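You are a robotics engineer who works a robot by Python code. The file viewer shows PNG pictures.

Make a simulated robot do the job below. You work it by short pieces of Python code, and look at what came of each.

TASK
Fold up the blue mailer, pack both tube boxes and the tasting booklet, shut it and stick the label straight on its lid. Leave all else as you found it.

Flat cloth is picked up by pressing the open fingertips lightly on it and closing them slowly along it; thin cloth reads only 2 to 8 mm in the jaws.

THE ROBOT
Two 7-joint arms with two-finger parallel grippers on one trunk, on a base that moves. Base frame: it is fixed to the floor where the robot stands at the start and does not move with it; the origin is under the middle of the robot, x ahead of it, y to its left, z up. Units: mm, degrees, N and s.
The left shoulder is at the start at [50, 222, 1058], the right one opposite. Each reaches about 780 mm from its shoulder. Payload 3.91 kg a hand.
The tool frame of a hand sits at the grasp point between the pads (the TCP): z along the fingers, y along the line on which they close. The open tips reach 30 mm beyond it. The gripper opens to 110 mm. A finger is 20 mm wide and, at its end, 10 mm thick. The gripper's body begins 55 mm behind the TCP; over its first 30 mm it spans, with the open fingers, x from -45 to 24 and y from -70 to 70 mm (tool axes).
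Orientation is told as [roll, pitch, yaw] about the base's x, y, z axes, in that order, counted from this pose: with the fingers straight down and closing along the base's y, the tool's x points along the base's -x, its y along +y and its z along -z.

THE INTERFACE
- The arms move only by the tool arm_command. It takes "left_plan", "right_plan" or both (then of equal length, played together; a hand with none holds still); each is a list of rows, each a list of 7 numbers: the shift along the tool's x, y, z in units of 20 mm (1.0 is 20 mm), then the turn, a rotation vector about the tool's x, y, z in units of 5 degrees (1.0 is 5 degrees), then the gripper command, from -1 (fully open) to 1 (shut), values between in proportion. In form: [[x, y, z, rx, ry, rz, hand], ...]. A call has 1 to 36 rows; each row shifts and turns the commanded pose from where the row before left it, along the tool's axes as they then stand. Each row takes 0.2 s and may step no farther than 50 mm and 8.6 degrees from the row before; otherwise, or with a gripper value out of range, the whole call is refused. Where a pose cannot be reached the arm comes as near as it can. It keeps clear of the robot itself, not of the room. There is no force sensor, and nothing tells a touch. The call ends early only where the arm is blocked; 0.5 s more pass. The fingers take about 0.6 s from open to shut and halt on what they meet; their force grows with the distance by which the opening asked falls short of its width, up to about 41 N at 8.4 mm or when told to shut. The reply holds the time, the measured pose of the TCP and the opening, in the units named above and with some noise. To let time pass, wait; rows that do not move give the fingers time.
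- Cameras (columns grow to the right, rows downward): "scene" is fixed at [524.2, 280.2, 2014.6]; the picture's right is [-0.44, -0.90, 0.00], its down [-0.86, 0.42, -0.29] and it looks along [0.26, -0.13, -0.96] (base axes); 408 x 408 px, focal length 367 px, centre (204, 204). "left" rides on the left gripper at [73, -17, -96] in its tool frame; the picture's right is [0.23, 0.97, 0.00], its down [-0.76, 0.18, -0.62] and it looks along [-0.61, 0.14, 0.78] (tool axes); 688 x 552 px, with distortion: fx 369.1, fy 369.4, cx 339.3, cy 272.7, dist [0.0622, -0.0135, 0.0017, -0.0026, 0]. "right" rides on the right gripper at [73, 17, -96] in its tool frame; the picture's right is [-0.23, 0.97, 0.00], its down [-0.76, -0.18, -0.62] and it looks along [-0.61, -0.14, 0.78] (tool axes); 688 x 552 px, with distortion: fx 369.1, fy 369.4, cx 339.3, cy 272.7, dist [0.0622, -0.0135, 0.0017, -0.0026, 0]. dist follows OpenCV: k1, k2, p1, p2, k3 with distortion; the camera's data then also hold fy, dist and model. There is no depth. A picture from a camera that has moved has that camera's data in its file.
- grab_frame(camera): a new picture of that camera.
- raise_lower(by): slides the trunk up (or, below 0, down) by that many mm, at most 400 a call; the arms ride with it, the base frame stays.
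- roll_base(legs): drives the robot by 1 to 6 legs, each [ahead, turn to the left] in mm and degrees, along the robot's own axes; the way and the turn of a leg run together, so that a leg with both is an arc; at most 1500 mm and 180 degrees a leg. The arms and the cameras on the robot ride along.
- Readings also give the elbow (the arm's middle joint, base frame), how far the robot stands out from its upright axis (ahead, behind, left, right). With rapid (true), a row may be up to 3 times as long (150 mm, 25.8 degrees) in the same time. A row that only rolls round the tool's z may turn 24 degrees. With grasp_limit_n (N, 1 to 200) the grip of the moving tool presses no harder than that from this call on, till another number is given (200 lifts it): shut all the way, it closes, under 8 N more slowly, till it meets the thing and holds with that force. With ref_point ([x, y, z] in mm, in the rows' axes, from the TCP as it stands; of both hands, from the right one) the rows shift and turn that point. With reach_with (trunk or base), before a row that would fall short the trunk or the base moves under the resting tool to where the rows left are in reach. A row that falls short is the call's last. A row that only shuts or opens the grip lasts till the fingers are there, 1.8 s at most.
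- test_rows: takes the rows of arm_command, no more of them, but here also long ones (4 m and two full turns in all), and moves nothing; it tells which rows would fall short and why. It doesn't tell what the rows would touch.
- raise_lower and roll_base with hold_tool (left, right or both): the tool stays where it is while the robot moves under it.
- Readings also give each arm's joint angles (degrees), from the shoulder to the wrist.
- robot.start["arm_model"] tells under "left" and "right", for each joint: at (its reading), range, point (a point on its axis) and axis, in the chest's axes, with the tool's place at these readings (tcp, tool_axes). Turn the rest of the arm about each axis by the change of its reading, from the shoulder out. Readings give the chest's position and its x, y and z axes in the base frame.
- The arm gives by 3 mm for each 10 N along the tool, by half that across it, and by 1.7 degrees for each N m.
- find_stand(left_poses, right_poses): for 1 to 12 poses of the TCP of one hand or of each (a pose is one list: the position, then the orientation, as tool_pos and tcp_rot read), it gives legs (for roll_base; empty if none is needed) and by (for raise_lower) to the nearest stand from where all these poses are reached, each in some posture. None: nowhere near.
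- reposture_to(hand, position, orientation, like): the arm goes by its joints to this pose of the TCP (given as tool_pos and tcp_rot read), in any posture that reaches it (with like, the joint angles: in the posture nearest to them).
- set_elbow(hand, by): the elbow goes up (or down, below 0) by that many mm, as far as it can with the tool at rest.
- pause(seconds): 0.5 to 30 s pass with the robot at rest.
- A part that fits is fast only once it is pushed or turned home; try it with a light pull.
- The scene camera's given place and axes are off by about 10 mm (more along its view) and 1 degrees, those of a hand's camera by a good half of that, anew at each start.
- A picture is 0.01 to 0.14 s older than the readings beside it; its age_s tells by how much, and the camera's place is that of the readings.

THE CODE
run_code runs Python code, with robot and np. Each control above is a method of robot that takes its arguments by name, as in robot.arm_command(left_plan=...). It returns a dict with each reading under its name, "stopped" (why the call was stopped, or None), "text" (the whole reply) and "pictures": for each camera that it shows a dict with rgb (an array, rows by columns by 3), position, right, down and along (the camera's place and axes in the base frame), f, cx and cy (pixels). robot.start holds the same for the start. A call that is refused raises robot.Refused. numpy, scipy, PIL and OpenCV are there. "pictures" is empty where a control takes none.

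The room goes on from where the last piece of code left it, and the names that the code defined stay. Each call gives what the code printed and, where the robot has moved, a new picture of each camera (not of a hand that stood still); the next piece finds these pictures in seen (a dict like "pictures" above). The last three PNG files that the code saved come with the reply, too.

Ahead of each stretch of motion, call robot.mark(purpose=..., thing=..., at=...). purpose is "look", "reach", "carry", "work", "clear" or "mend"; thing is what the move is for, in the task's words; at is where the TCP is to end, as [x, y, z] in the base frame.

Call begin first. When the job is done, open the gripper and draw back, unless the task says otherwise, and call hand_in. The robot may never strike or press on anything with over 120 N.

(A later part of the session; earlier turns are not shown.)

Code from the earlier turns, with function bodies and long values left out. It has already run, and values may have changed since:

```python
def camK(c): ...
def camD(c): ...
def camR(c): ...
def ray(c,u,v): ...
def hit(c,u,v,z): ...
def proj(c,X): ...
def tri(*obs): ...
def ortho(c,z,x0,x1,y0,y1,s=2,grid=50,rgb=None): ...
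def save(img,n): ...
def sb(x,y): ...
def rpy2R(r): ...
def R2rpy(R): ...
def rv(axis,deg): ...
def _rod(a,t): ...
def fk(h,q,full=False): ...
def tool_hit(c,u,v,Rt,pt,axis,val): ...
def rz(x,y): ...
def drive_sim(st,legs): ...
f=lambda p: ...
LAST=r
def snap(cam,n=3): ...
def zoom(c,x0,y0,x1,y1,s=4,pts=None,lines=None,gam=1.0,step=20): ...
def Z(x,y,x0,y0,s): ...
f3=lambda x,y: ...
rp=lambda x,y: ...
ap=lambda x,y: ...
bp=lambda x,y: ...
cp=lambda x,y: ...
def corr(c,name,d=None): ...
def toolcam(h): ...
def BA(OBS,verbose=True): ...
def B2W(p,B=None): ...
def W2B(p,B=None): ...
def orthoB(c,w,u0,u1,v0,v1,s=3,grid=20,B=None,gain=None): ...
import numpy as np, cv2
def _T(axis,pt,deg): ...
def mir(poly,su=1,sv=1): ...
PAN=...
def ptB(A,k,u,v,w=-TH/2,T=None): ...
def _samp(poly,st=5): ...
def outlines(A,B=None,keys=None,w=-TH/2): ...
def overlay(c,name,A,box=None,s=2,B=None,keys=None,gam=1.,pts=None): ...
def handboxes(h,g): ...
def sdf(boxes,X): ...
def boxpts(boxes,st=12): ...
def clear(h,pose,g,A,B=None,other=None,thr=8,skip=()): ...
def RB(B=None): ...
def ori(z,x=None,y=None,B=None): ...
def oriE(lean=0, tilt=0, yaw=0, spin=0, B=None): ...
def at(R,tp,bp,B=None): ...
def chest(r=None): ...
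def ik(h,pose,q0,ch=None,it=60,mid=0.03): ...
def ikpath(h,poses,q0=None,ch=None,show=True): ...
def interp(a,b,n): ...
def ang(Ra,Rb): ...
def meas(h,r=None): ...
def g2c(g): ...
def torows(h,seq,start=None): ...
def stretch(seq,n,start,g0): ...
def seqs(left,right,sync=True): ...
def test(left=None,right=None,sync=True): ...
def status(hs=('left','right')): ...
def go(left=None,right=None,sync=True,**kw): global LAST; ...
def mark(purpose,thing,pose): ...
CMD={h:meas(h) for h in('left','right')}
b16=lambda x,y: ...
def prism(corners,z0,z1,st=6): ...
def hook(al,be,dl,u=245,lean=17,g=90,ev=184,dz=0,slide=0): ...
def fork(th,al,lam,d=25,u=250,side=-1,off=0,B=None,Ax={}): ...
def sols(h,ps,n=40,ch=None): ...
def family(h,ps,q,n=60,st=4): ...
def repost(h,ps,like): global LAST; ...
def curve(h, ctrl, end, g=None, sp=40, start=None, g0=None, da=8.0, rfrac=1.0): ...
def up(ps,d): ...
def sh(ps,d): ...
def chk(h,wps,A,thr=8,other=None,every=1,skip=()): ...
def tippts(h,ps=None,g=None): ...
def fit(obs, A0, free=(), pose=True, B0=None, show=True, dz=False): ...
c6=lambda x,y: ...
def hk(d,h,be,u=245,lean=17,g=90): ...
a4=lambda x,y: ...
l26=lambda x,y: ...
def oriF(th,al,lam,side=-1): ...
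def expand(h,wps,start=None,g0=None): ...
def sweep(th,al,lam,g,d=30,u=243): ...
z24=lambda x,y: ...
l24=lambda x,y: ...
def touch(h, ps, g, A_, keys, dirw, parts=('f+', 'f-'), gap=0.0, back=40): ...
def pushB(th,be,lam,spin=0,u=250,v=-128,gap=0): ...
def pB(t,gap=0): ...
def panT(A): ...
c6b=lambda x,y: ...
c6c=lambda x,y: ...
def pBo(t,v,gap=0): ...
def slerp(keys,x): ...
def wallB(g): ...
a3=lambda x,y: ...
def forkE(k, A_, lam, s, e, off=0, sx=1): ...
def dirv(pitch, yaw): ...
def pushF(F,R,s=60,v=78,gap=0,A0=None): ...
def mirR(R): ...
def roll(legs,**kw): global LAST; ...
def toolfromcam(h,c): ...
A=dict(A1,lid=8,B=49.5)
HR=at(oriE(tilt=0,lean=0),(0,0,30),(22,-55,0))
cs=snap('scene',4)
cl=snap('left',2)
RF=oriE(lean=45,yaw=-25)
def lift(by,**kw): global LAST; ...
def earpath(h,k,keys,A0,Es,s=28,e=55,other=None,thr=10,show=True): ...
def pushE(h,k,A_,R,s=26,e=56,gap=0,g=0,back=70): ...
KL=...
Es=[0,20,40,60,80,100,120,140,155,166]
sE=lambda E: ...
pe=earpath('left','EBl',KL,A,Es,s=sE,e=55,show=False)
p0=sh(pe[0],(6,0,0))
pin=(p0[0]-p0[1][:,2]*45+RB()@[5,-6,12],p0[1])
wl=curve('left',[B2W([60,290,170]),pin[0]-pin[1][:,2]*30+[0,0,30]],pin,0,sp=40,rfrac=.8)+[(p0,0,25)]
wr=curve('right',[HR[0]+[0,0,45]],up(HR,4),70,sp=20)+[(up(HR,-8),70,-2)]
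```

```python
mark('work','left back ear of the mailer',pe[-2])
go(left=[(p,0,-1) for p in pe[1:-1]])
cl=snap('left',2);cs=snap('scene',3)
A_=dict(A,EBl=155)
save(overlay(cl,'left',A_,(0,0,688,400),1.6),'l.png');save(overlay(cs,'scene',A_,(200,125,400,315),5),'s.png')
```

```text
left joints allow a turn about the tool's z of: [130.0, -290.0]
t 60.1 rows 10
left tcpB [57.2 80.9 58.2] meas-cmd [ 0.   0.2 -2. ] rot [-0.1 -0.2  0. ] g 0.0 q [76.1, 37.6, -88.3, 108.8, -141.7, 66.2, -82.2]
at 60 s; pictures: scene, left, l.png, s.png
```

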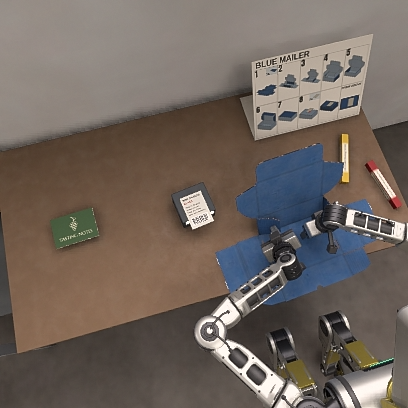

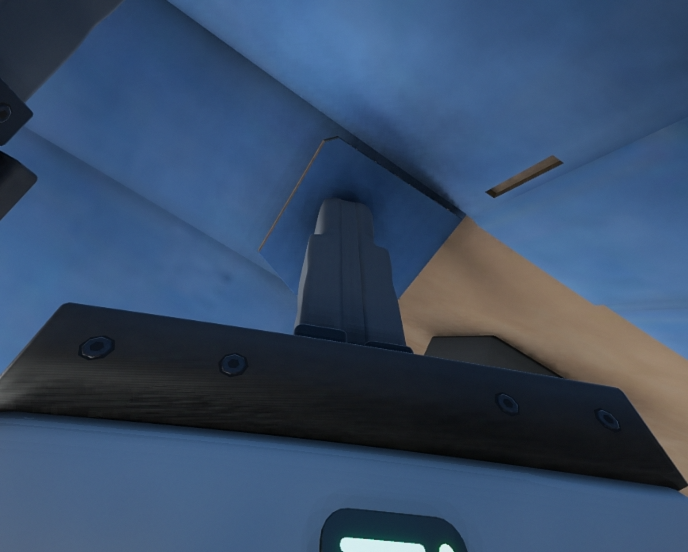

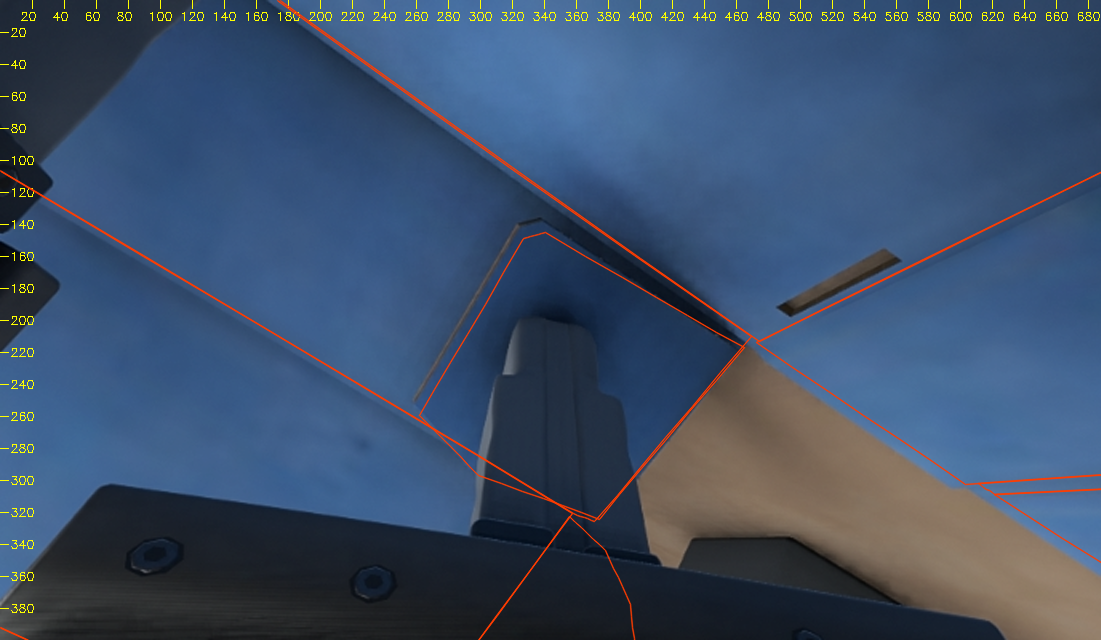

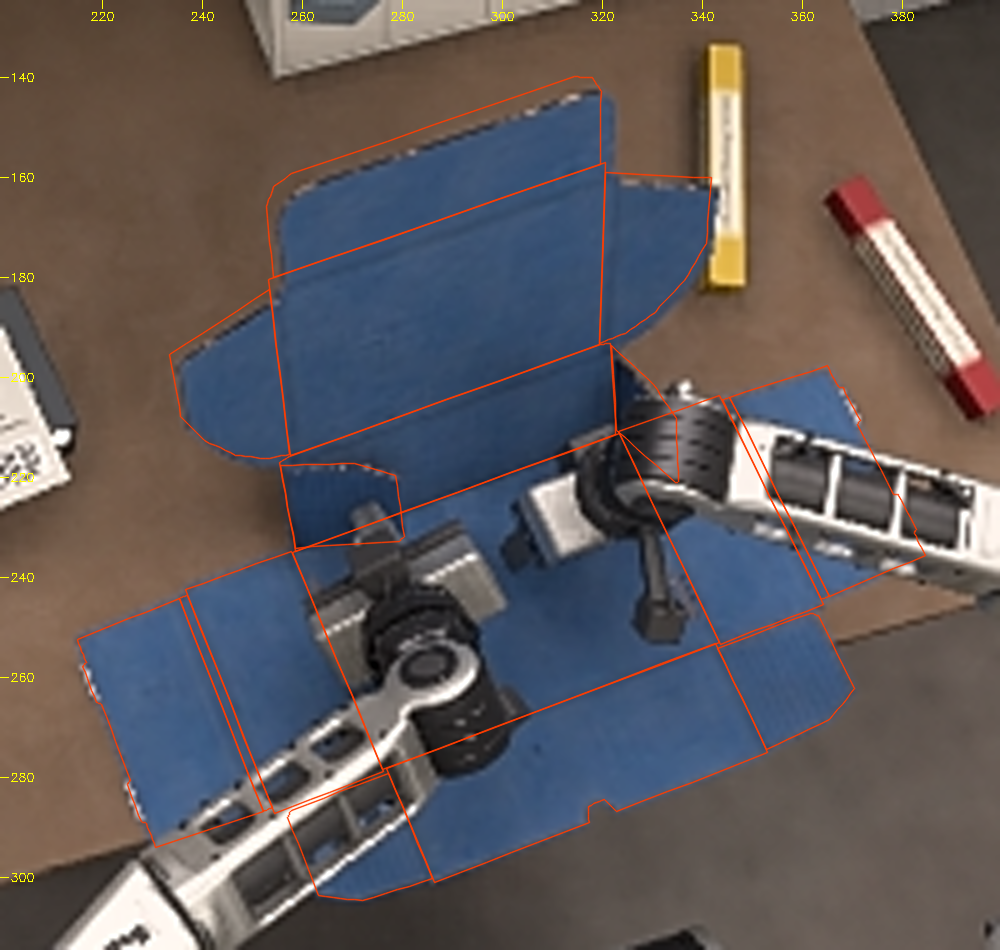

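```python
A_=dict(A,B=51.5)
pz=[pushE('left','EBl',dict(A_,EBl=E),slerp(KL,166),s=26,e=54) for E in(165,172)]
print([W2B(p[0]).round(1) for p in pz],clear('left',pz[-1],0,dict(A_,EBl=172),other=(HR,70),thr=10))
go(left=[(p,0,-1) for p in pz])
cl=snap('left',2);cs=snap('scene',3)
A_=dict(A_,EBl=172)
save(overlay(cl,'left',A_,(0,0,688,400),1.6),'l.png');save(overlay(cs,'scene',A_,(200,125,400,315),5),'s.png')
```

```text
[array([61.2, 76.2, 52.3]), array([66.8, 74.3, 47.8])] {'f+:B': 7.4, 'f+:EBl': 0.1, 'f-:B': 8.1, 'f-:EBl': 0.0, 'body:other': 16.0, 'cam:other': 35.1}
left joints allow a turn about the tool's z of: [130.0, -290.0]
t 61.6 rows 2
left tcpB [66.6 73.9 46. ] meas-cmd [-0.1 -0.5 -1.8] rot [-0.  -0.4  0.1] g 0.0 q [75.9, 34.2, -90.6, 105.5, -145.6, 67.5, -83.3]
at 62 s; pictures: scene, left, l.png, s.png
```

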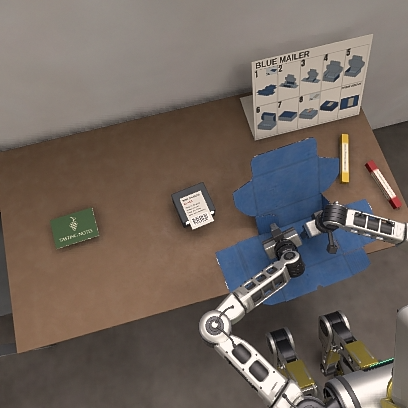

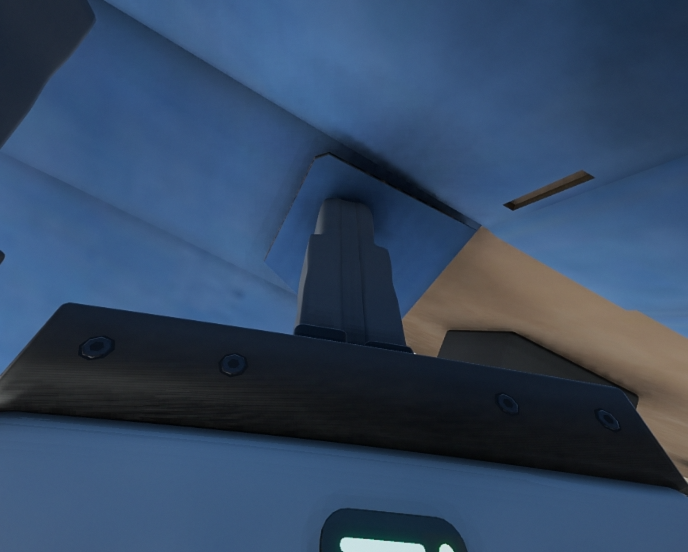

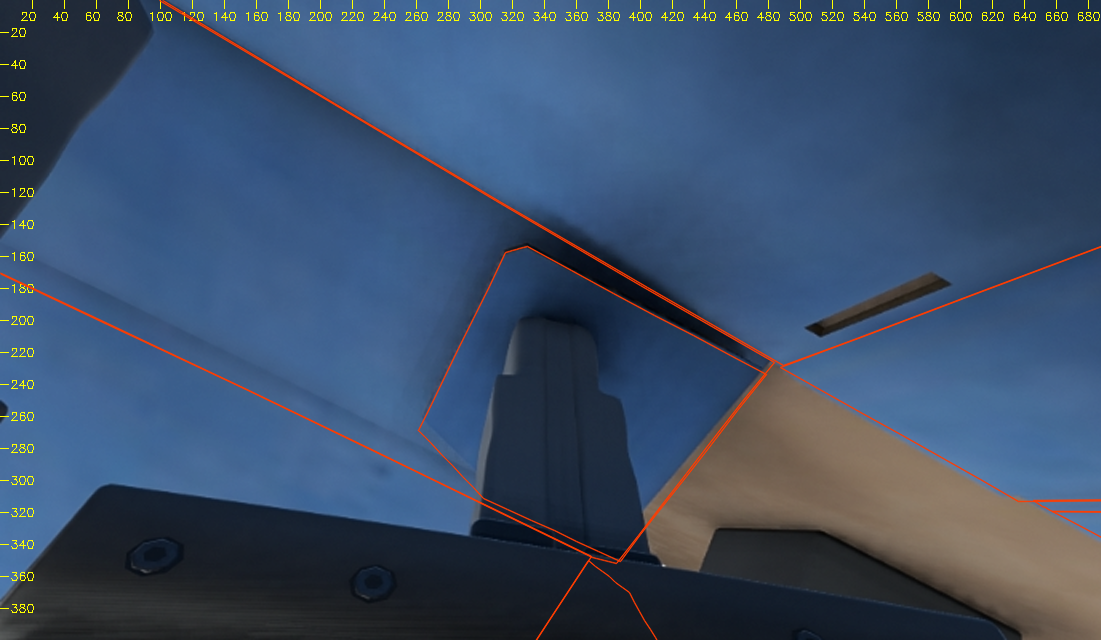

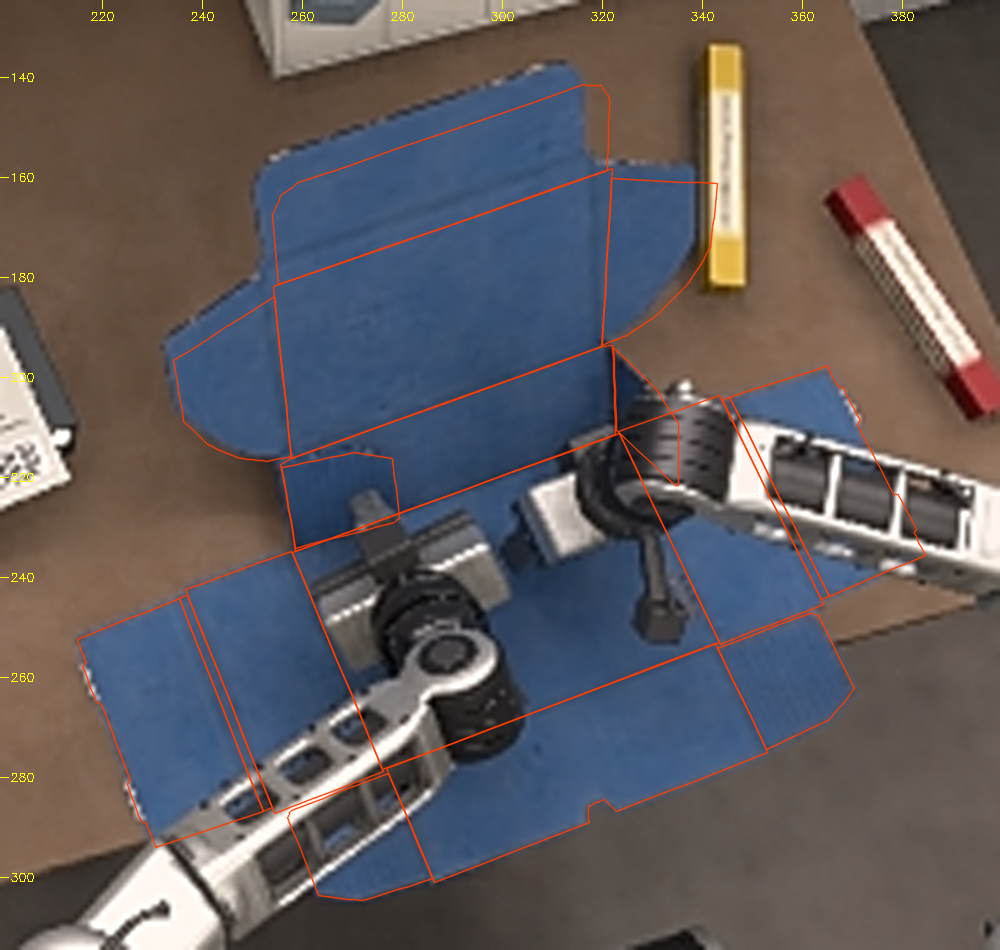

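```python
ch0=chest();ch=(ch0[0]+[0,0,135],ch0[1]);print(ch0[0])
A=dict(A,B=49,EBl=87)
q0=np.array(LAST['left_joint angles'])
for pos,lean in[((-150,130,120),30),((-160,120,100),30),((-130,140,140),25)]:
    PL=(B2W(pos),oriE(lean=lean,yaw=-25))
    q1,e=ik('left',PL,[35,44,-95,135,-10,-80,79],ch);print(pos,q1.round(),round(e,1))
    for f_ in np.linspace(0,1,9):
        p,R=fk('left',q0+(q1-q0)*f_);ps=(ch[0]+ch[1]@p,ch[1]@R)
        print('  ',round(f_,1),W2B(ps[0]).round(),(RB().T@ps[1][:,2]).round(2),clear('left',ps,0,A,other=(HR,70),thr=30))
```

```text
[ 122.5  -48.  1056.9]
(-150, 130, 120) [ 49.  53. -84. 142.  26. -81.  68.] 0.0
   0.0 [ 67.  75. 182.] [ 0.68 -0.16 -0.72] {'body:other': 31.5}
   0.1 [-17.  11. 160.] [ 0.35 -0.54 -0.77] {'f+:other': -0.9, 'f-:other': -0.7, 'body:other': 3.8}
   0.2 [-89. -36. 190.] [ 0.08 -0.82 -0.56] {'f+:other': 6.5, 'f-:other': 7.9, 'body:other': 16.6}
   0.4 [-122.  -56.  245.] [ 0.02 -0.97 -0.23] {'body:other': 38.8}
   0.5 [-111.  -50.  289.] [ 0.19 -0.98  0.02] {}
   0.6 [-80. -22. 291.] [ 0.47 -0.88  0.05] {'f-:other': 38.5}
   0.8 [-61.  20. 248.] [ 0.69 -0.7  -0.17] {'f+:other': 16.7, 'f-:other': 18.7}
   0.9 [-82.  71. 179.] [ 0.69 -0.48 -0.54] {}
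   1.0 [-150.  130.  120.] [ 0.45 -0.21 -0.87] {}
(-160, 120, 100) [ 46.  50. -86. 141.  21. -81.  70.] 0.0
   0.0 [ 67.  75. 182.] [ 0.68 -0.16 -0.72] {'body:other': 31.5}
   0.1 [-18.  10. 155.] [ 0.34 -0.53 -0.77] {'f+:other': 0.6, 'f-:other': -0.7, 'body:other': 5.5}
   0.2 [-92. -38. 181.] [ 0.07 -0.82 -0.57] {'f+:other': 4.5, 'f-:other': 2.9, 'body:other': 16.3}
   0.4 [-127.  -61.  232.] [ 0.01 -0.97 -0.24] {}
   0.5 [-119.  -57.  273.] [ 0.18 -0.98  0.01] {}
   0.6 [-89. -31. 274.] [ 0.46 -0.89  0.04] {}
   0.8 [-71.  10. 229.] [ 0.68 -0.71 -0.18] {'f+:other': 19.5, 'f-:other': 23.0}
   0.9 [-92.  61. 160.] [ 0.69 -0.48 -0.54] {}
   1.0 [-160.  120.  100.] [ 0.45 -0.21 -0.87] {}
(-130, 140, 140) [ 56.  54. -81. 140.  41. -82.  64.] 0.0
   0.0 [ 67.  75. 182.] [ 0.68 -0.16 -0.72] {'body:other': 31.5}
   0.1 [-13.  11. 167.] [ 0.34 -0.54 -0.77] {'f+:other': -0.5, 'f-:other': -1.7, 'body:other': 5.0}
   0.2 [-79. -36. 206.] [ 0.08 -0.83 -0.55] {'f+:other': 18.6, 'f-:other': 23.6, 'body:other': 11.7}
   0.4 [-104.  -55.  268.] [ 0.05 -0.98 -0.21] {'body:other': 28.3}
   0.5 [-85. -45. 314.] [ 0.24 -0.97  0.04] {}
   0.6 [-48. -13. 315.] [ 0.53 -0.85  0.04] {'f-:other': 38.4}
   0.8 [-29.  32. 267.] [ 0.72 -0.66 -0.21] {'f+:other': 15.8, 'f-:other': 14.1}
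   0.9 [-55.  83. 197.] [ 0.68 -0.43 -0.59] {}
   1.0 [-130.  140.  140.] [ 0.38 -0.18 -0.91] {}
at 62 s; pictures: none, as the robot has not moved
```

```python
PS=(B2W([-40,200,105]),oriE(lean=30,tilt=-25,spin=-5))
wl=curve('left',[B2W([20,90,105])],PS,0,sp=40)
chk('left',wl,dict(A,EBl=95),thr=12,other=(HR,70))
qs=ikpath('left',[w[0] for w in wl])
q0,e=ik('left',PS,np.array(LAST['left_joint angles']));print(q0.round())
for pos,lean in[((-160,150,100),30),((-170,140,90),30)]:
    PL=(B2W(pos),oriE(lean=lean,yaw=-25))
    q1,e=ik('left',PL,[35,44,-95,135,-10,-80,79],ch);print(pos,q1.round(),round(e,1))
    for f_ in np.linspace(0,1,9):
        p,R=fk('left',q0+(q1-q0)*f_);ps=(ch[0]+ch[1]@p,ch[1]@R)
        print('  ',round(f_,1),W2B(ps[0]).round(),(RB().T@ps[1][:,2]).round(2),clear('left',ps,0,A,other=(HR,70),thr=30))
```

```text
left 0 {'f+:EBl': 11.2, 'body:other': 31.4}
  left 1 {'f+:EBl': 1.0, 'f-:EBl': 9.4}
0 [  79.   39.  -89.  113. -139.   68.  -83.] 0.0 elbow [-161.  402.  229.]
1 [  82.   47.  -90.  120. -133.   66.  -83.] 0.0 elbow [-180.  432.  246.]
2 [  83.   55.  -89.  125. -128.   63.  -86.] 0.0 elbow [-208.  463.  254.]
3 [  83.   64.  -87.  129. -121.   60.  -92.] 0.0 elbow [-244.  492.  257.]
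4 [  81.   73.  -85.  132. -114.   55.  -99.] 0.0 elbow [-286.  516.  261.]
[  79.   73.  -83.  132. -114.   56. -100.]
(-160, 150, 100) [ 46.  58. -87. 143.  21. -75.  68.] 0.0
   0.0 [-40. 200. 240.] [ 0.5  -0.37 -0.78] {}
   0.1 [-88. 127. 242.] [ 0.29 -0.69 -0.67] {}
   0.2 [-120.   76.  268.] [ 0.18 -0.89 -0.42] {}
   0.4 [-124.   52.  299.] [ 0.22 -0.96 -0.16] {}
   0.5 [-105.   49.  309.] [ 0.39 -0.92 -0.02] {}
   0.6 [-81.  63. 286.] [ 0.6  -0.8  -0.06] {}
   0.8 [-73.  86. 232.] [ 0.72 -0.63 -0.28] {}
   0.9 [-99. 115. 161.] [ 0.68 -0.43 -0.59] {}
   1.0 [-160.  150.  100.] [ 0.45 -0.21 -0.87] {}
(-170, 140, 90) [ 43.  55. -88. 142.  17. -77.  69.] 0.0
   0.0 [-40. 200. 240.] [ 0.5  -0.37 -0.78] {}
   0.1 [-89. 125. 240.] [ 0.29 -0.69 -0.66] {}
   0.2 [-121.   73.  265.] [ 0.17 -0.89 -0.42] {}
   0.4 [-127.   47.  293.] [ 0.21 -0.97 -0.16] {}
   0.5 [-109.   43.  302.] [ 0.38 -0.93 -0.02] {}
   0.6 [-86.  55. 278.] [ 0.59 -0.81 -0.06] {}
   0.8 [-80.  77. 222.] [ 0.72 -0.64 -0.28] {}
   0.9 [-107.  106.  151.] [ 0.68 -0.44 -0.59] {}
   1.0 [-170.  140.   90.] [ 0.45 -0.21 -0.87] {}
at 62 s; pictures: none, as the robot has not moved
```

```python
PS=(B2W([-35,195,115]),oriE(lean=30,tilt=-25,spin=-5))
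wl=curve('left',[B2W([15,70,120])],PS,0,sp=40)
chk('left',wl,dict(A,EBl=95),thr=12,other=(HR,70))
mark('clear','left back ear of the mailer',PS)
go(left=wl)
PL=(B2W([-165,145,92]),oriE(lean=30,yaw=-25))
mark('reach','front wall of the mailer',PL)
lift(135,hold_tool='right');status()
cl=snap('left',2);cs=snap('scene',3)
save(overlay(cl,'left',A,(0,0,688,400),1.6),'l.png');save(overlay(cs,'scene',A,(200,125,400,315),5),'s.png')
```

```text
left 0 {'body:other': 23.3}
left joints allow a turn about the tool's z of: [70.0, -270.0]
t 63.3 rows 5
left tcpB [-35.9 195.7 114.9] meas-cmd [-0.9  0.7 -0.1] rot [-0.  -0.2  0.1] g 0.0 q [78.8, 71.2, -80.3, 130.7, -112.8, 58.0, -99.7]
stopped None t 65.8 [121.7, -48.1, 1191.1]
left tcpB [-35.6 195.8 248.2] meas-cmd [0. 0. 0.] rot [0. 0. 0.] g 0.0 q [80.3, 71.2, -82.1, 130.8, -112.8, 57.6, -99.3]
right tcpB [ 21.7 -55.4  31.1] meas-cmd [-0.3 -0.4  9.1] rot [ 0.  -0.1  0.3] g 70.0 q [65.3, 11.5, -86.5, 63.2, 68.9, -77.9, 49.1]
at 66 s; pictures: scene, left, l.png, s.png
```

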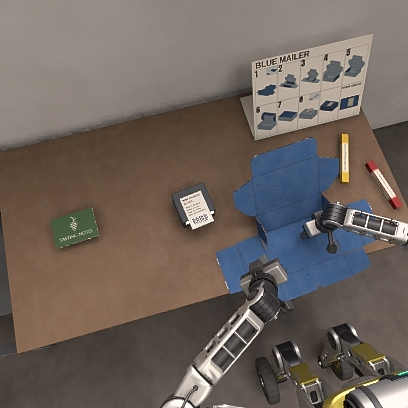

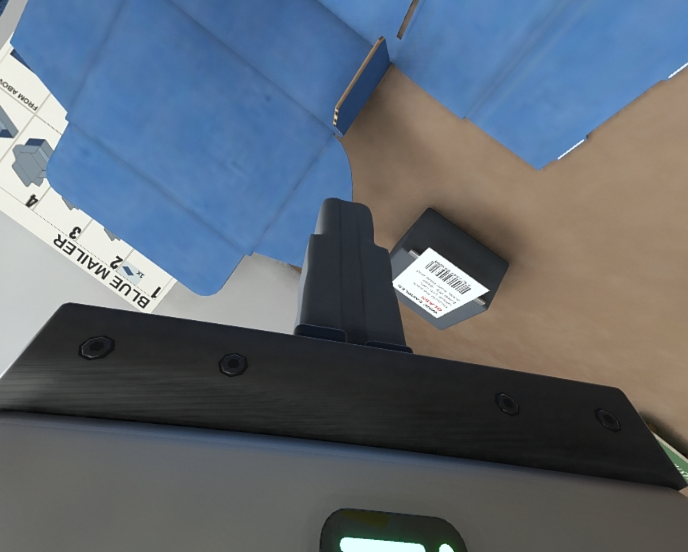

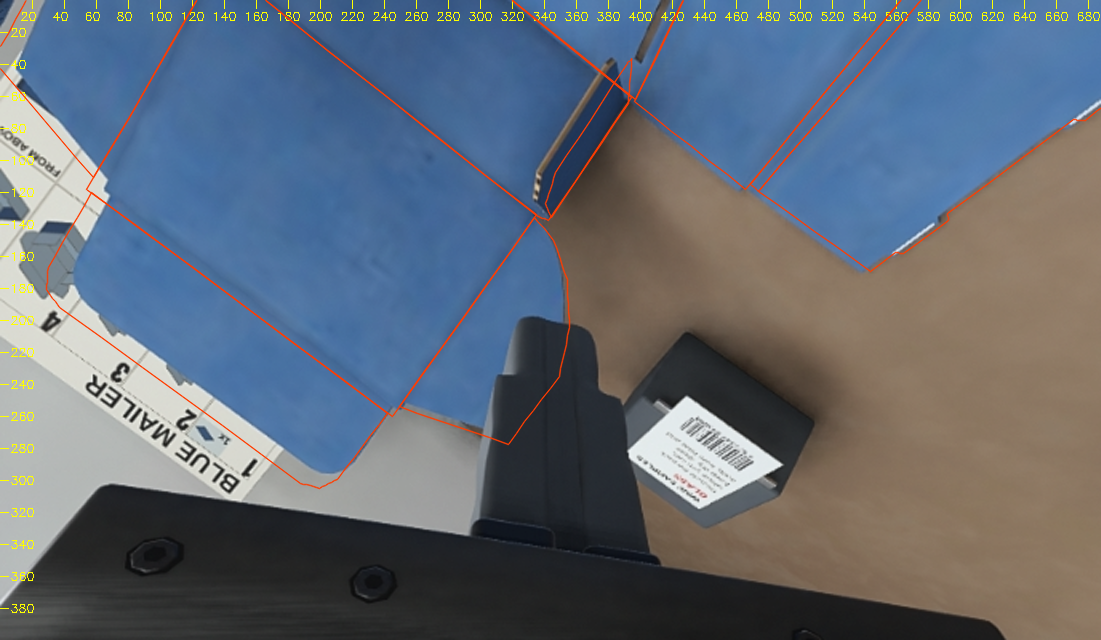

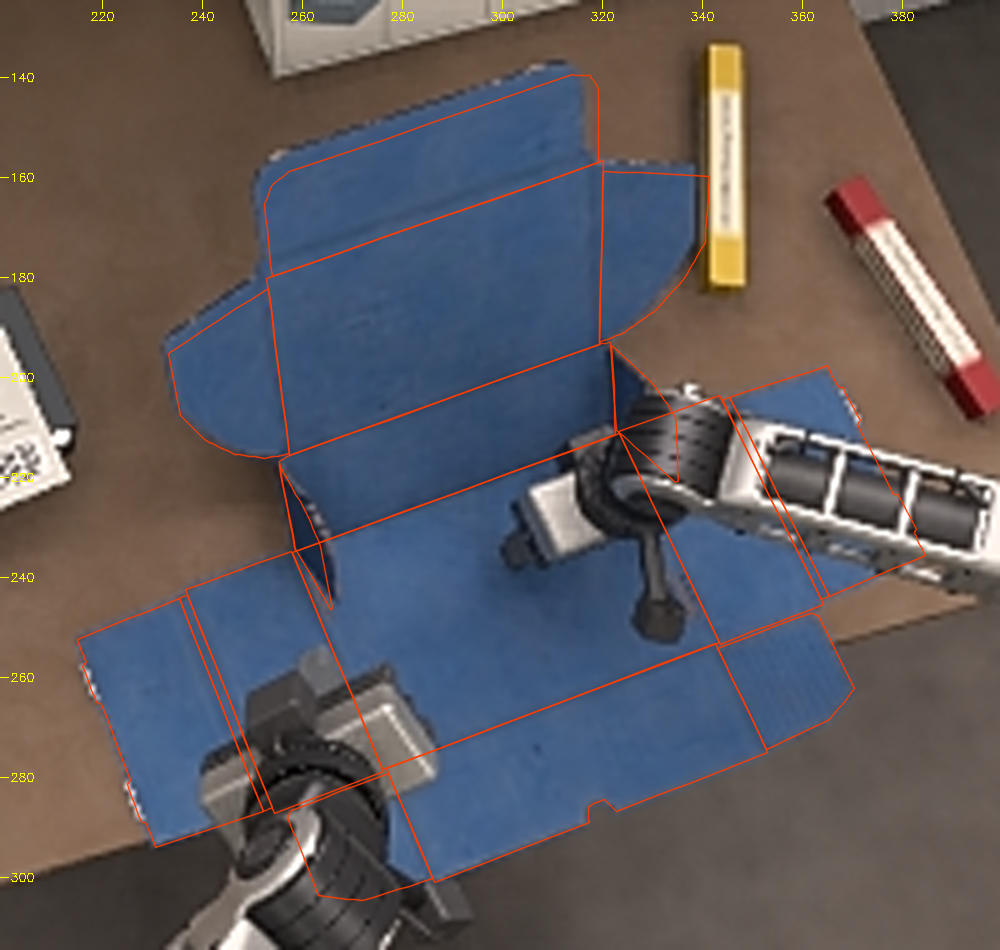

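```python
cl_lab1=cl
A=dict(A,B=45.5,EBl=93)
q1,e=ik('left',PL,[35,44,-95,135,-10,-80,79]);print(q1.round(),e)
repost('left',PL,q1)
cl=snap('left',2);cs=snap('scene',3)
save(overlay(cl,'left',A,(0,0,688,400),1.6),'l.png')
```

```text
[ 44.  56. -87. 142.  19. -76.  69.] 4.0308707150630386e-13
t: 69.7
left_tool_pos: [441.7, 44.1, 873.7]
left_tcp_rot: [0.0, -29.9, -29.9]
left_grip_width: 0.0
left_joint angles: [42.1, 56.2, -84.6, 142.0, 19.2, -76.5, 67.2]
left_elbow: [366.0, 380.0, 1057.8]
right_tool_pos: [610.4, -172.6, 813.1]
right_tcp_rot: [0.0, -0.1, -4.7]
right_grip_width: 70.0
right_joint angles: [65.5, 11.6, -86.5, 63.5, 69.0, -78.1, 49.3]
right_elbow: [399.5, -359.2, 1067.6]
trunk travel left (down, up): [-433.0, 50.0]
robot x, y, heading: [125.9, -49.8, -8.3]
stands out: [548.0, 293.0, 519.0, 327.0]
chest position: [122.1, -48.6, 1189.5]
chest axes: [[0.9882, -0.1534, 0.0018], [0.1534, 0.9882, 0.0001], [-0.0018, 0.0002, 1.0]]
left tcpB [-165.   146.    91.7] meas-cmd [ 0.   1.  -0.3] rot [0.  0.1 0.1] g 0.0 q [42.1, 56.2, -84.6, 142.0, 19.2, -76.5, 67.2]
at 70 s; pictures: scene, left, l.png
```

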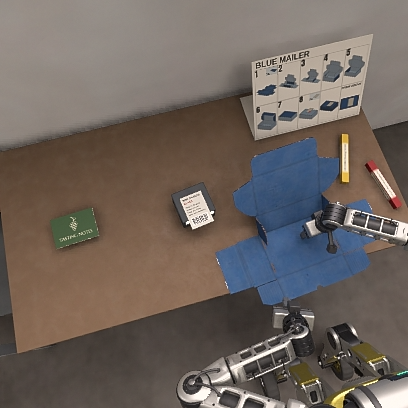

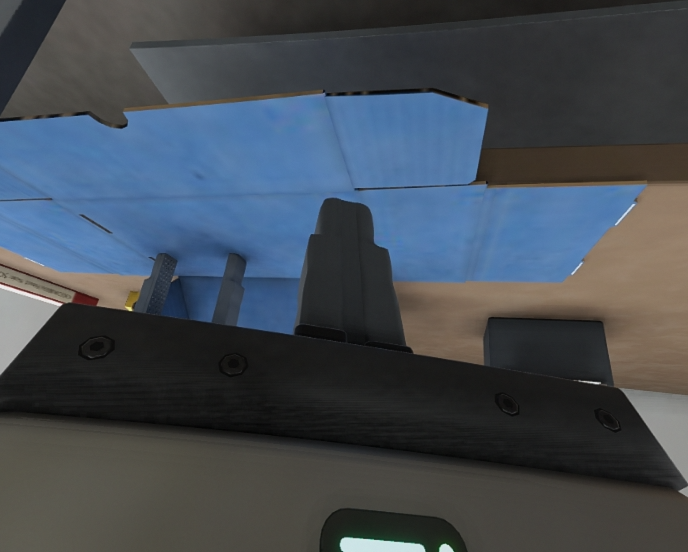

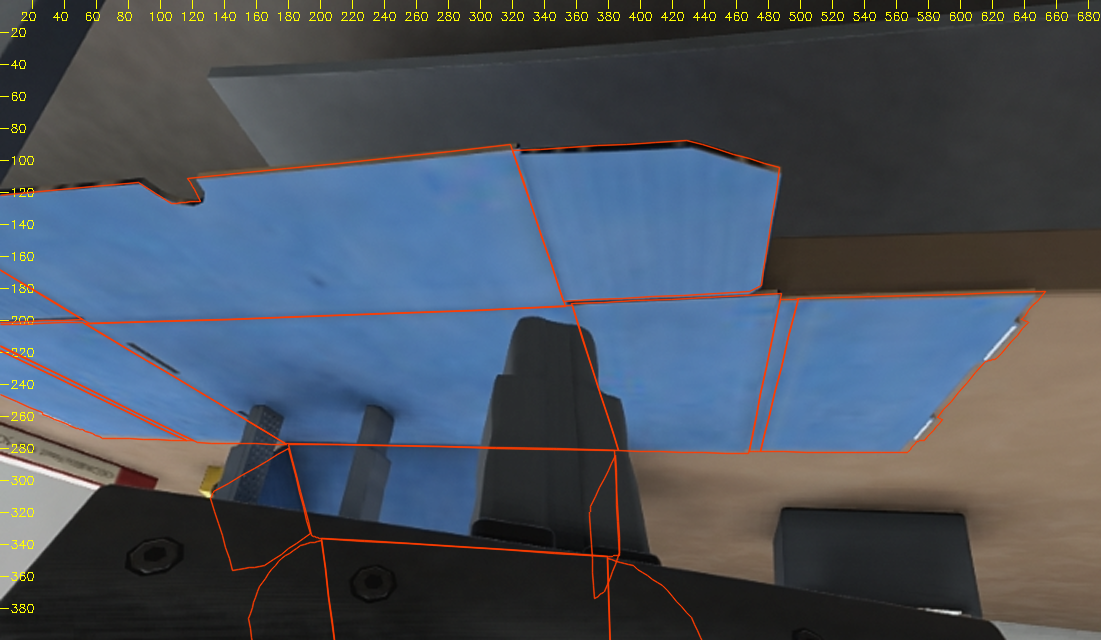

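```python
KF=[(0,RF),(90,RF),(140,oriE(lean=32,yaw=-25)),(180,oriE(lean=25,yaw=-25))]
Fs=[0,15,30,45,60,80,100,120,138]
pf=[pushF(F,slerp(KF,F),v=70)[0] for F in Fs]
pa=sh(pf[0],(-3,0,-5))
wl=curve('left',[B2W([-215,115,50]),B2W([-215,85,-22])],pa,0,sp=35,rfrac=.9)
chk('left',wl,A,thr=12,other=(HR,70))
for F,p in zip(Fs,pf): print(F,W2B(p[0]).round(),clear('left',p,0,dict(A,F=F),other=(HR,70),thr=12))
test(left=wl+[(p,0,-1) for p in pf])
ikpath('left',[w[0] for w in wl]+pf)
```

```text
left 4 {'f+:F': 5.4, 'f-:F': 9.9}
0 [-158.   79.  -22.] {'f+:F': 0.0, 'f-:F': 4.3}
15 [-164.   79.    7.] {'f+:F': 0.0, 'f-:F': 4.4}
30 [-161.   79.   32.] {'f+:F': 0.0, 'f-:F': 4.3}
45 [-151.   79.   53.] {'f+:F': 0.0, 'f-:F': 2.5}
60 [-139.   79.   67.] {'f+:F': 0.0, 'f-:F': 1.8}
80 [-119.   79.   78.] {'f+:F': 0.0, 'f-:F': 1.9}
100 [-96.  79.  82.] {'f+:F': 0.0, 'f-:F': 2.7}
120 [-71.  78.  79.] {'f+:F': 0.0, 'f-:F': 1.9, 'body:other': 37.6}
138 [-52.  77.  68.] {'f+:F': 0.0, 'f-:F': 1.7, 'body:other': 32.3}
14 rows: every row is in reach
0 [ 35.  53. -89. 141.   5. -77.  71.] 0.0 elbow [-282.  463.  250.]
1 [ 28.  50. -89. 137.  -7. -75.  73.] 0.0 elbow [-299.  451.  224.]
2 [ 21.  46. -89. 130. -16. -71.  74.] 0.0 elbow [-316.  438.  201.]
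3 [ 18.  42. -87. 122. -22. -65.  76.] 0.0 elbow [-325.  424.  185.]
4 [ 18.  40. -83. 116. -21. -61.  75.] 0.0 elbow [-321.  413.  178.]
5 [ 17.  40. -81. 117. -20. -61.  73.] 0.0 elbow [-324.  413.  178.]
6 [ 17.  41. -80. 123. -18. -65.  70.] 0.0 elbow [-326.  419.  181.]
7 [ 17.  41. -77. 128. -15. -68.  66.] 0.0 elbow [-324.  421.  183.]
8 [ 19.  41. -75. 130. -11. -71.  64.] 0.0 elbow [-317.  421.  186.]
9 [ 20.  41. -72. 131.  -7. -72.  61.] 0.0 elbow [-311.  420.  188.]
10 [ 23.  41. -70. 131.  -2. -72.  59.] 0.0 elbow [-299.  418.  192.]
11 [ 27.  40. -68. 128.   6. -73.  56.] 0.0 elbow [-283.  411.  196.]
12 [ 32.  37. -66. 122.  16. -75.  52.] 0.0 elbow [-261.  400.  202.]
13 [ 36.  35. -66. 116.  23. -75.  49.] 0.0 elbow [-245.  390.  207.]
at 70 s; pictures: scene
```

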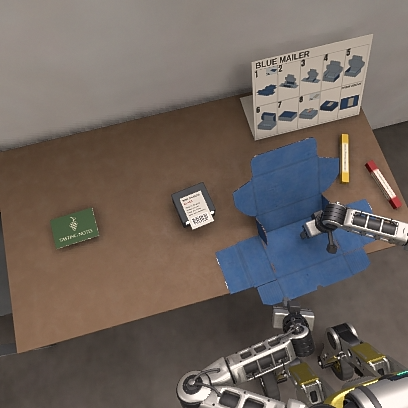

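```python
mark('work','front wall of the mailer',pf[-1])
go(left=wl+[(p,0,-1) for p in pf[1:]])
cl=snap('left',2);cs=snap('scene',3);cr=snap('right',2)
A_=dict(A,F=138)
save(overlay(cl,'left',A_,(0,0,688,400),1.6),'l.png');save(overlay(cs,'scene',A_,(200,125,400,315),5),'s.png');save(overlay(cr,'right',A_,(0,0,688,400),1.6),'r.png')
```

```text
left joints allow a turn about the tool's z of: [290.0, -170.0]
t 72.8 rows 13
left tcpB [-52.5  74.3  69.9] meas-cmd [-0.7 -2.6  1.9] rot [-0.4  0.1 -0.4] g 0.0 q [49.4, 38.1, -81.5, 115.9, 26.6, -69.6, 60.0]
at 73 s; pictures: scene, left, l.png, s.png, r.png
```

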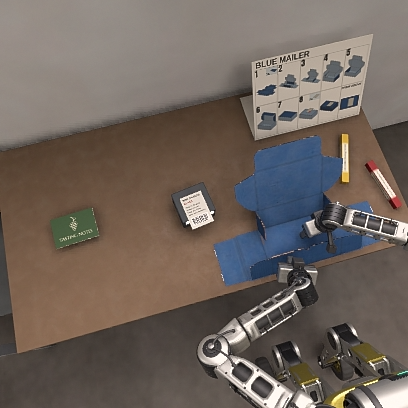

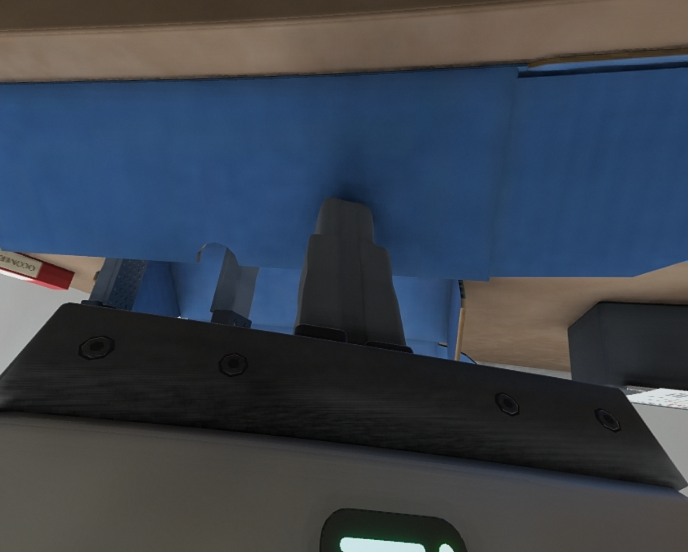

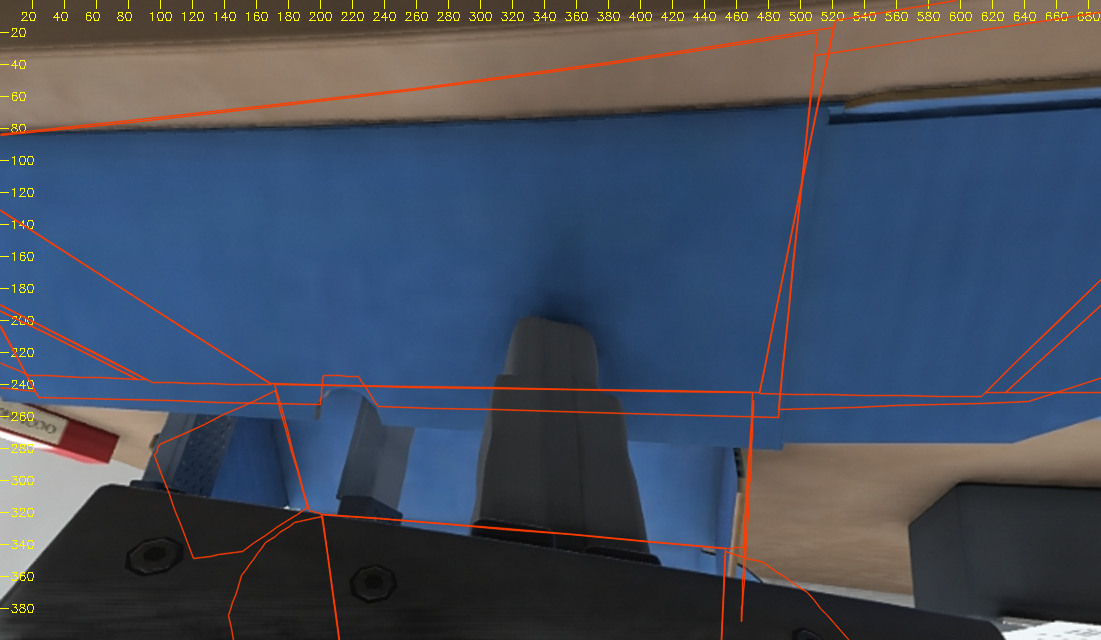

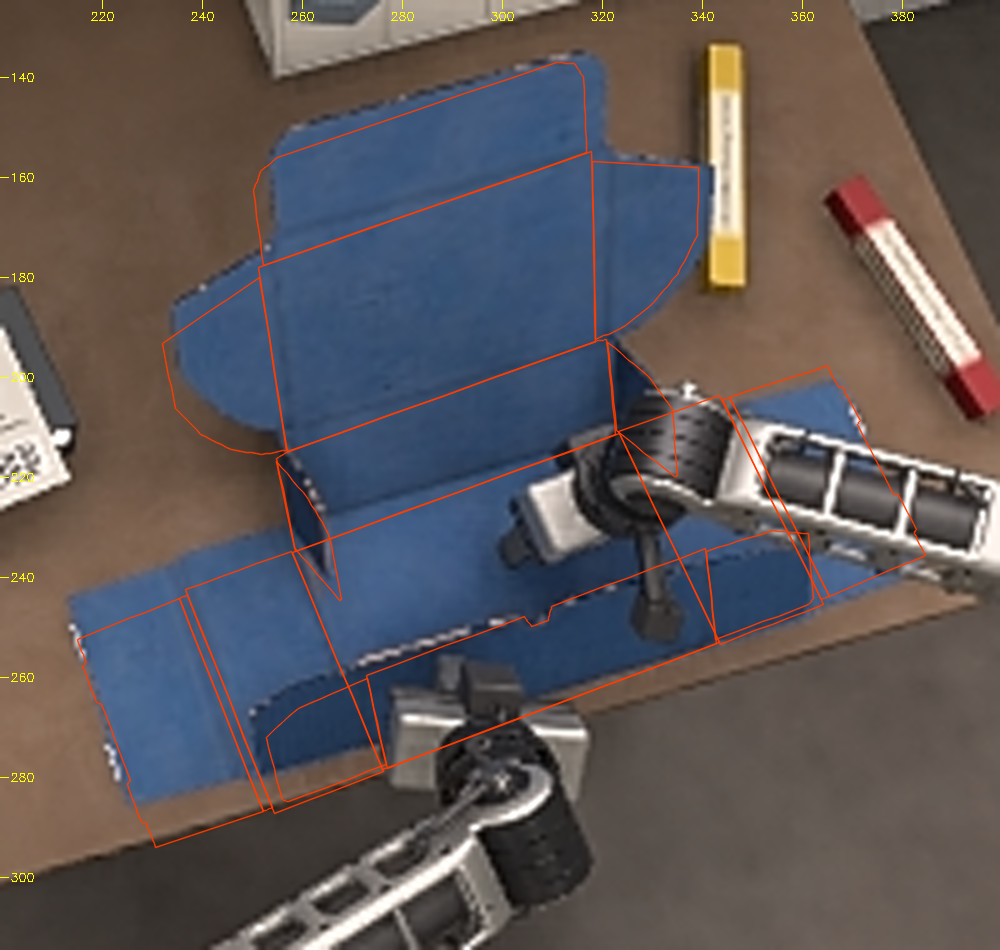

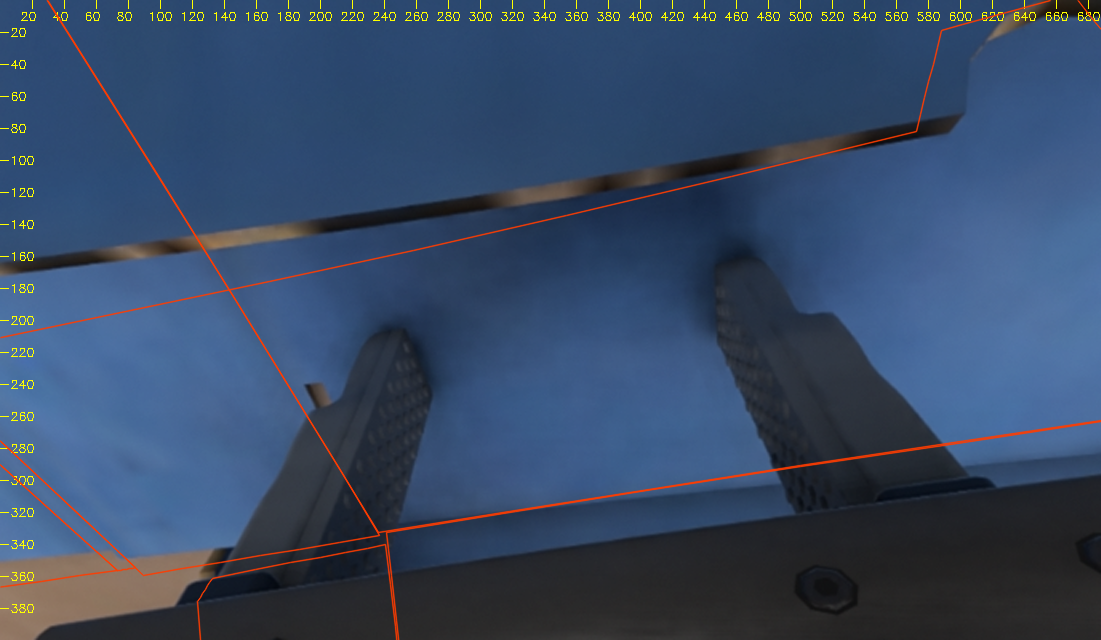

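```python
print({k:v[3] for k,v in PAN.items() if k in('F','EFl','Il','Ol','Dl','T','lid')})
save(zoom(cl,420,30,688,330,3.5,gam=.7),'l.png');save(zoom(cs,200,200,400,315,6),'s.png');save(zoom(cr,0,0,688,380,1.7,gam=.7),'r.png')
```

```text
{'F': [(-79, -122.6), (-157.7, -122.6), (-157.7, -10), (-148, -6), (-148, 6), (-157.7, 10), (-157.7, 122.6), (-79, 122.6)], 'lid': [(159.5, -114.5), (313, -114.5), (313, 114.5), (159.5, 114.5)], 'T': [(313, -111), (368, -110), (380, -104), (385, -92), (385, 92), (380, 104), (368, 110), (313, 111)], 'EFl': [(-82.5, 122.6), (-82.5, 193.5), (-86, 197.3), (-139.3, 197.3), (-152.3, 171.9), (-155.5, 122.6)], 'Ol': [(-80.4, 125.3), (-80.4, 204.7), (80.4, 204.7), (80.4, 125.3)], 'Il': [(-76.5, 211), (-73.6, 287), (-57, 287), (-55, 290), (-29, 290), (-27, 287), (27, 287), (29, 290), (55, 290), (57, 287), (73.6, 287), (76.5, 211)], 'Dl': [(161, 114.5), (165, 132), (178, 152), (200, 171), (228, 184), (281.5, 184), (305, 114.5)]}
at 73 s; pictures: l.png, s.png, r.png
```

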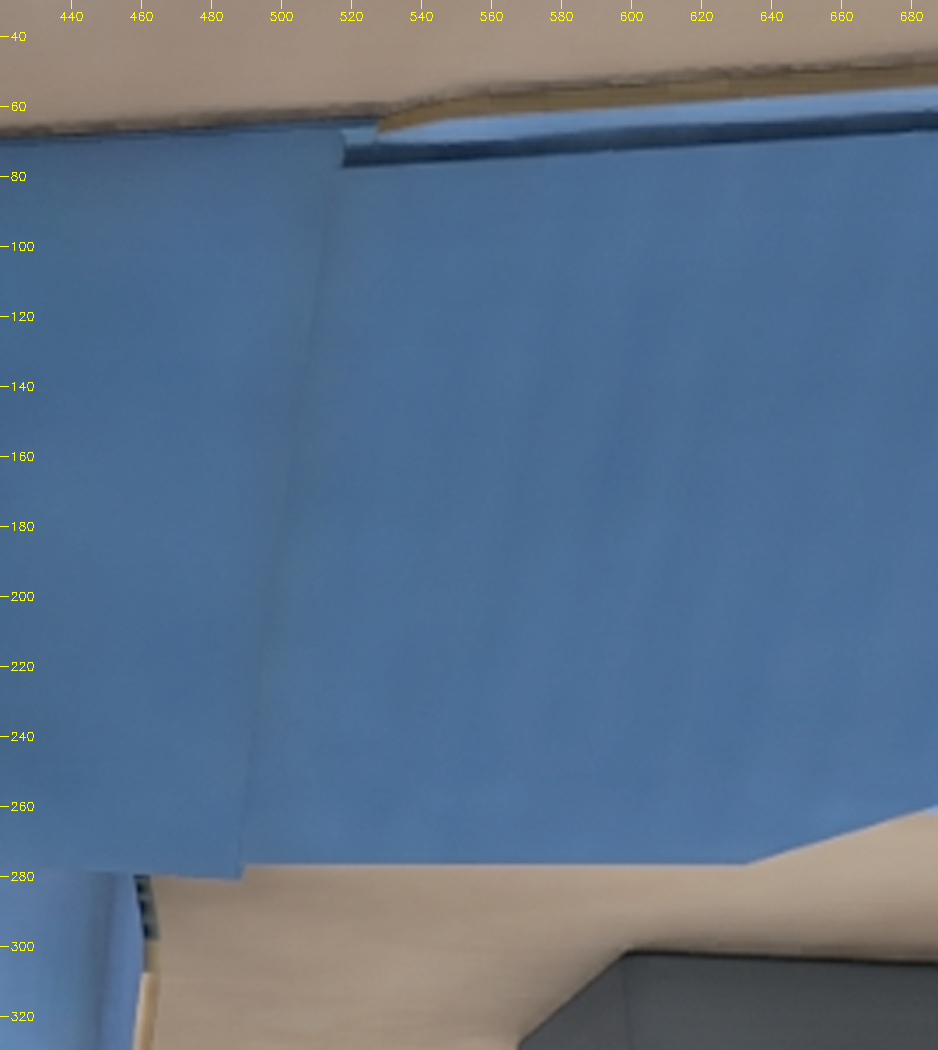

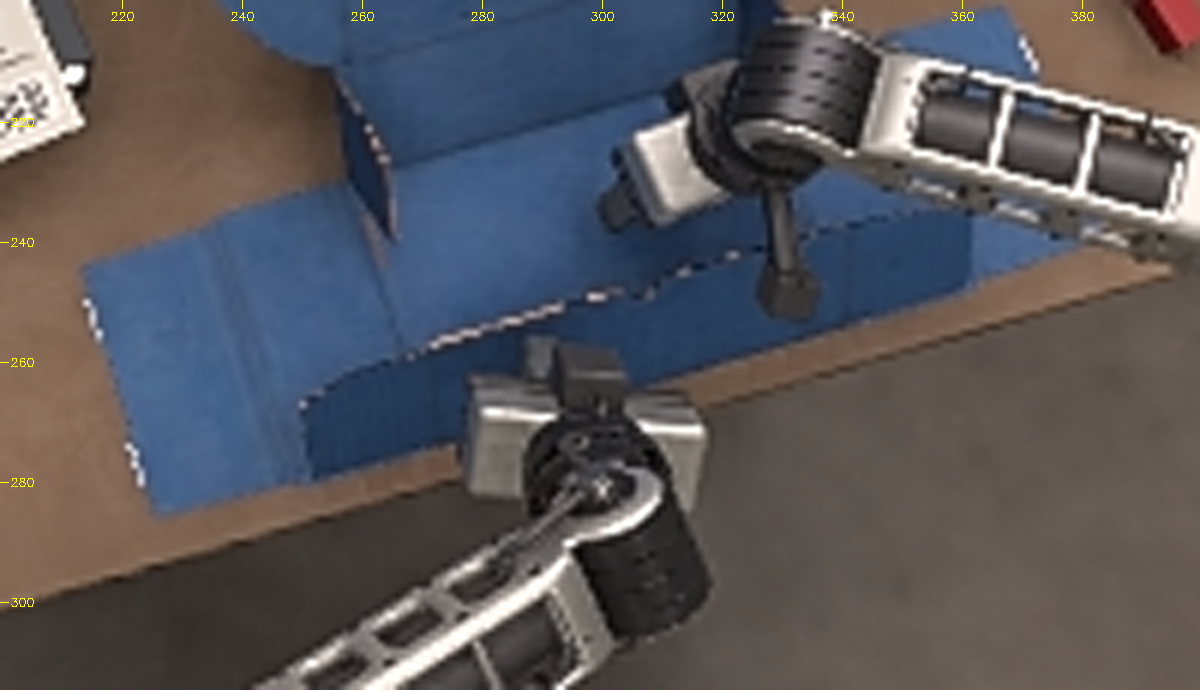

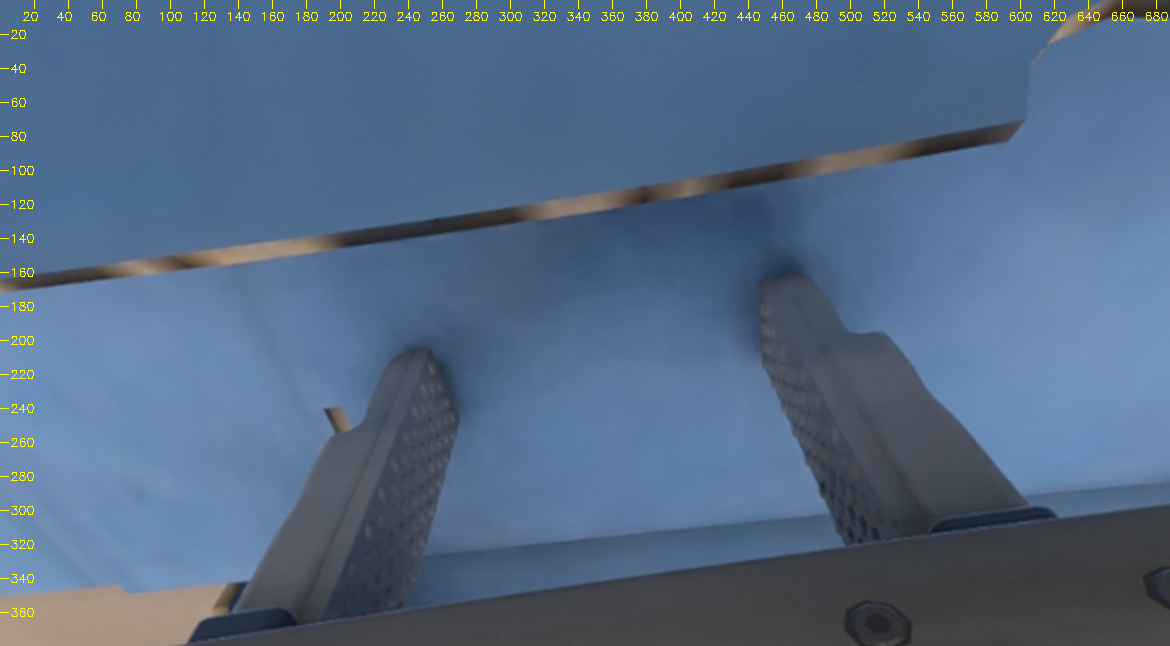

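```python
obs=[('left',cl,'F',-157.7,122.6,(488.5,280.5)),('left',cl,'EFl',-152.3,171.9,(633,276.5)),('left',cl,'EFl',-82.5,122.6,(517.5,77),-2),
('right',cr,'F',-157.7,-10,(594,83)),('right',cr,'F',-157.7,-10,(602,71),-2),
('scene',cs,'Il',73.6,287,(213,244.5)),('scene',cs,'Il',-73.6,287,(226,286)),('scene',cs,'Ir',73.6,-287,(367,200.5)),('scene',cs,'Ol',80.4,204.7,(236,235.3))]
B1,A1=fit(obs,dict(A,F=130),free=['F'])
save(overlay(cl,'left',A1,(0,0,688,400),1.6,B=B1),'l.png');save(overlay(cs,'scene',A1,(200,125,400,315),5,B=B1),'s.png');save(overlay(cr,'right',A1,(0,0,688,400),1.6,B=B1),'r.png')
for i in range(3): print(toolfromcam('left',snap('left',3))[0]-CMD['left'][0],toolfromcam('right',snap('right',3))[0]-CMD['right'][0])
```

```text
box [ 598.22 -117.05  782.     -9.38] shift in box frame [ 4.9 -1.   0. ] {'B': 45.5, 'lid': 8.0, 'Dr': 9.8, 'EBr': 88.2, 'EBl': 93.0, 'F': 132.3} res [3.6 4.6 4.1 1.3 2.7 2.6 1.2 3.6 1.8]
[-0.75379897 -3.45017233  1.29092183] [ 1.04198922 -0.78203837  8.10204096]
[-0.75379897 -3.45017233  1.29092183] [ 1.04198922 -0.78203837  8.10204096]
[-0.75379897 -3.45017233  1.29092183] [ 1.04198922 -0.78203837  8.10204096]
at 73 s; pictures: l.png, s.png, r.png
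```

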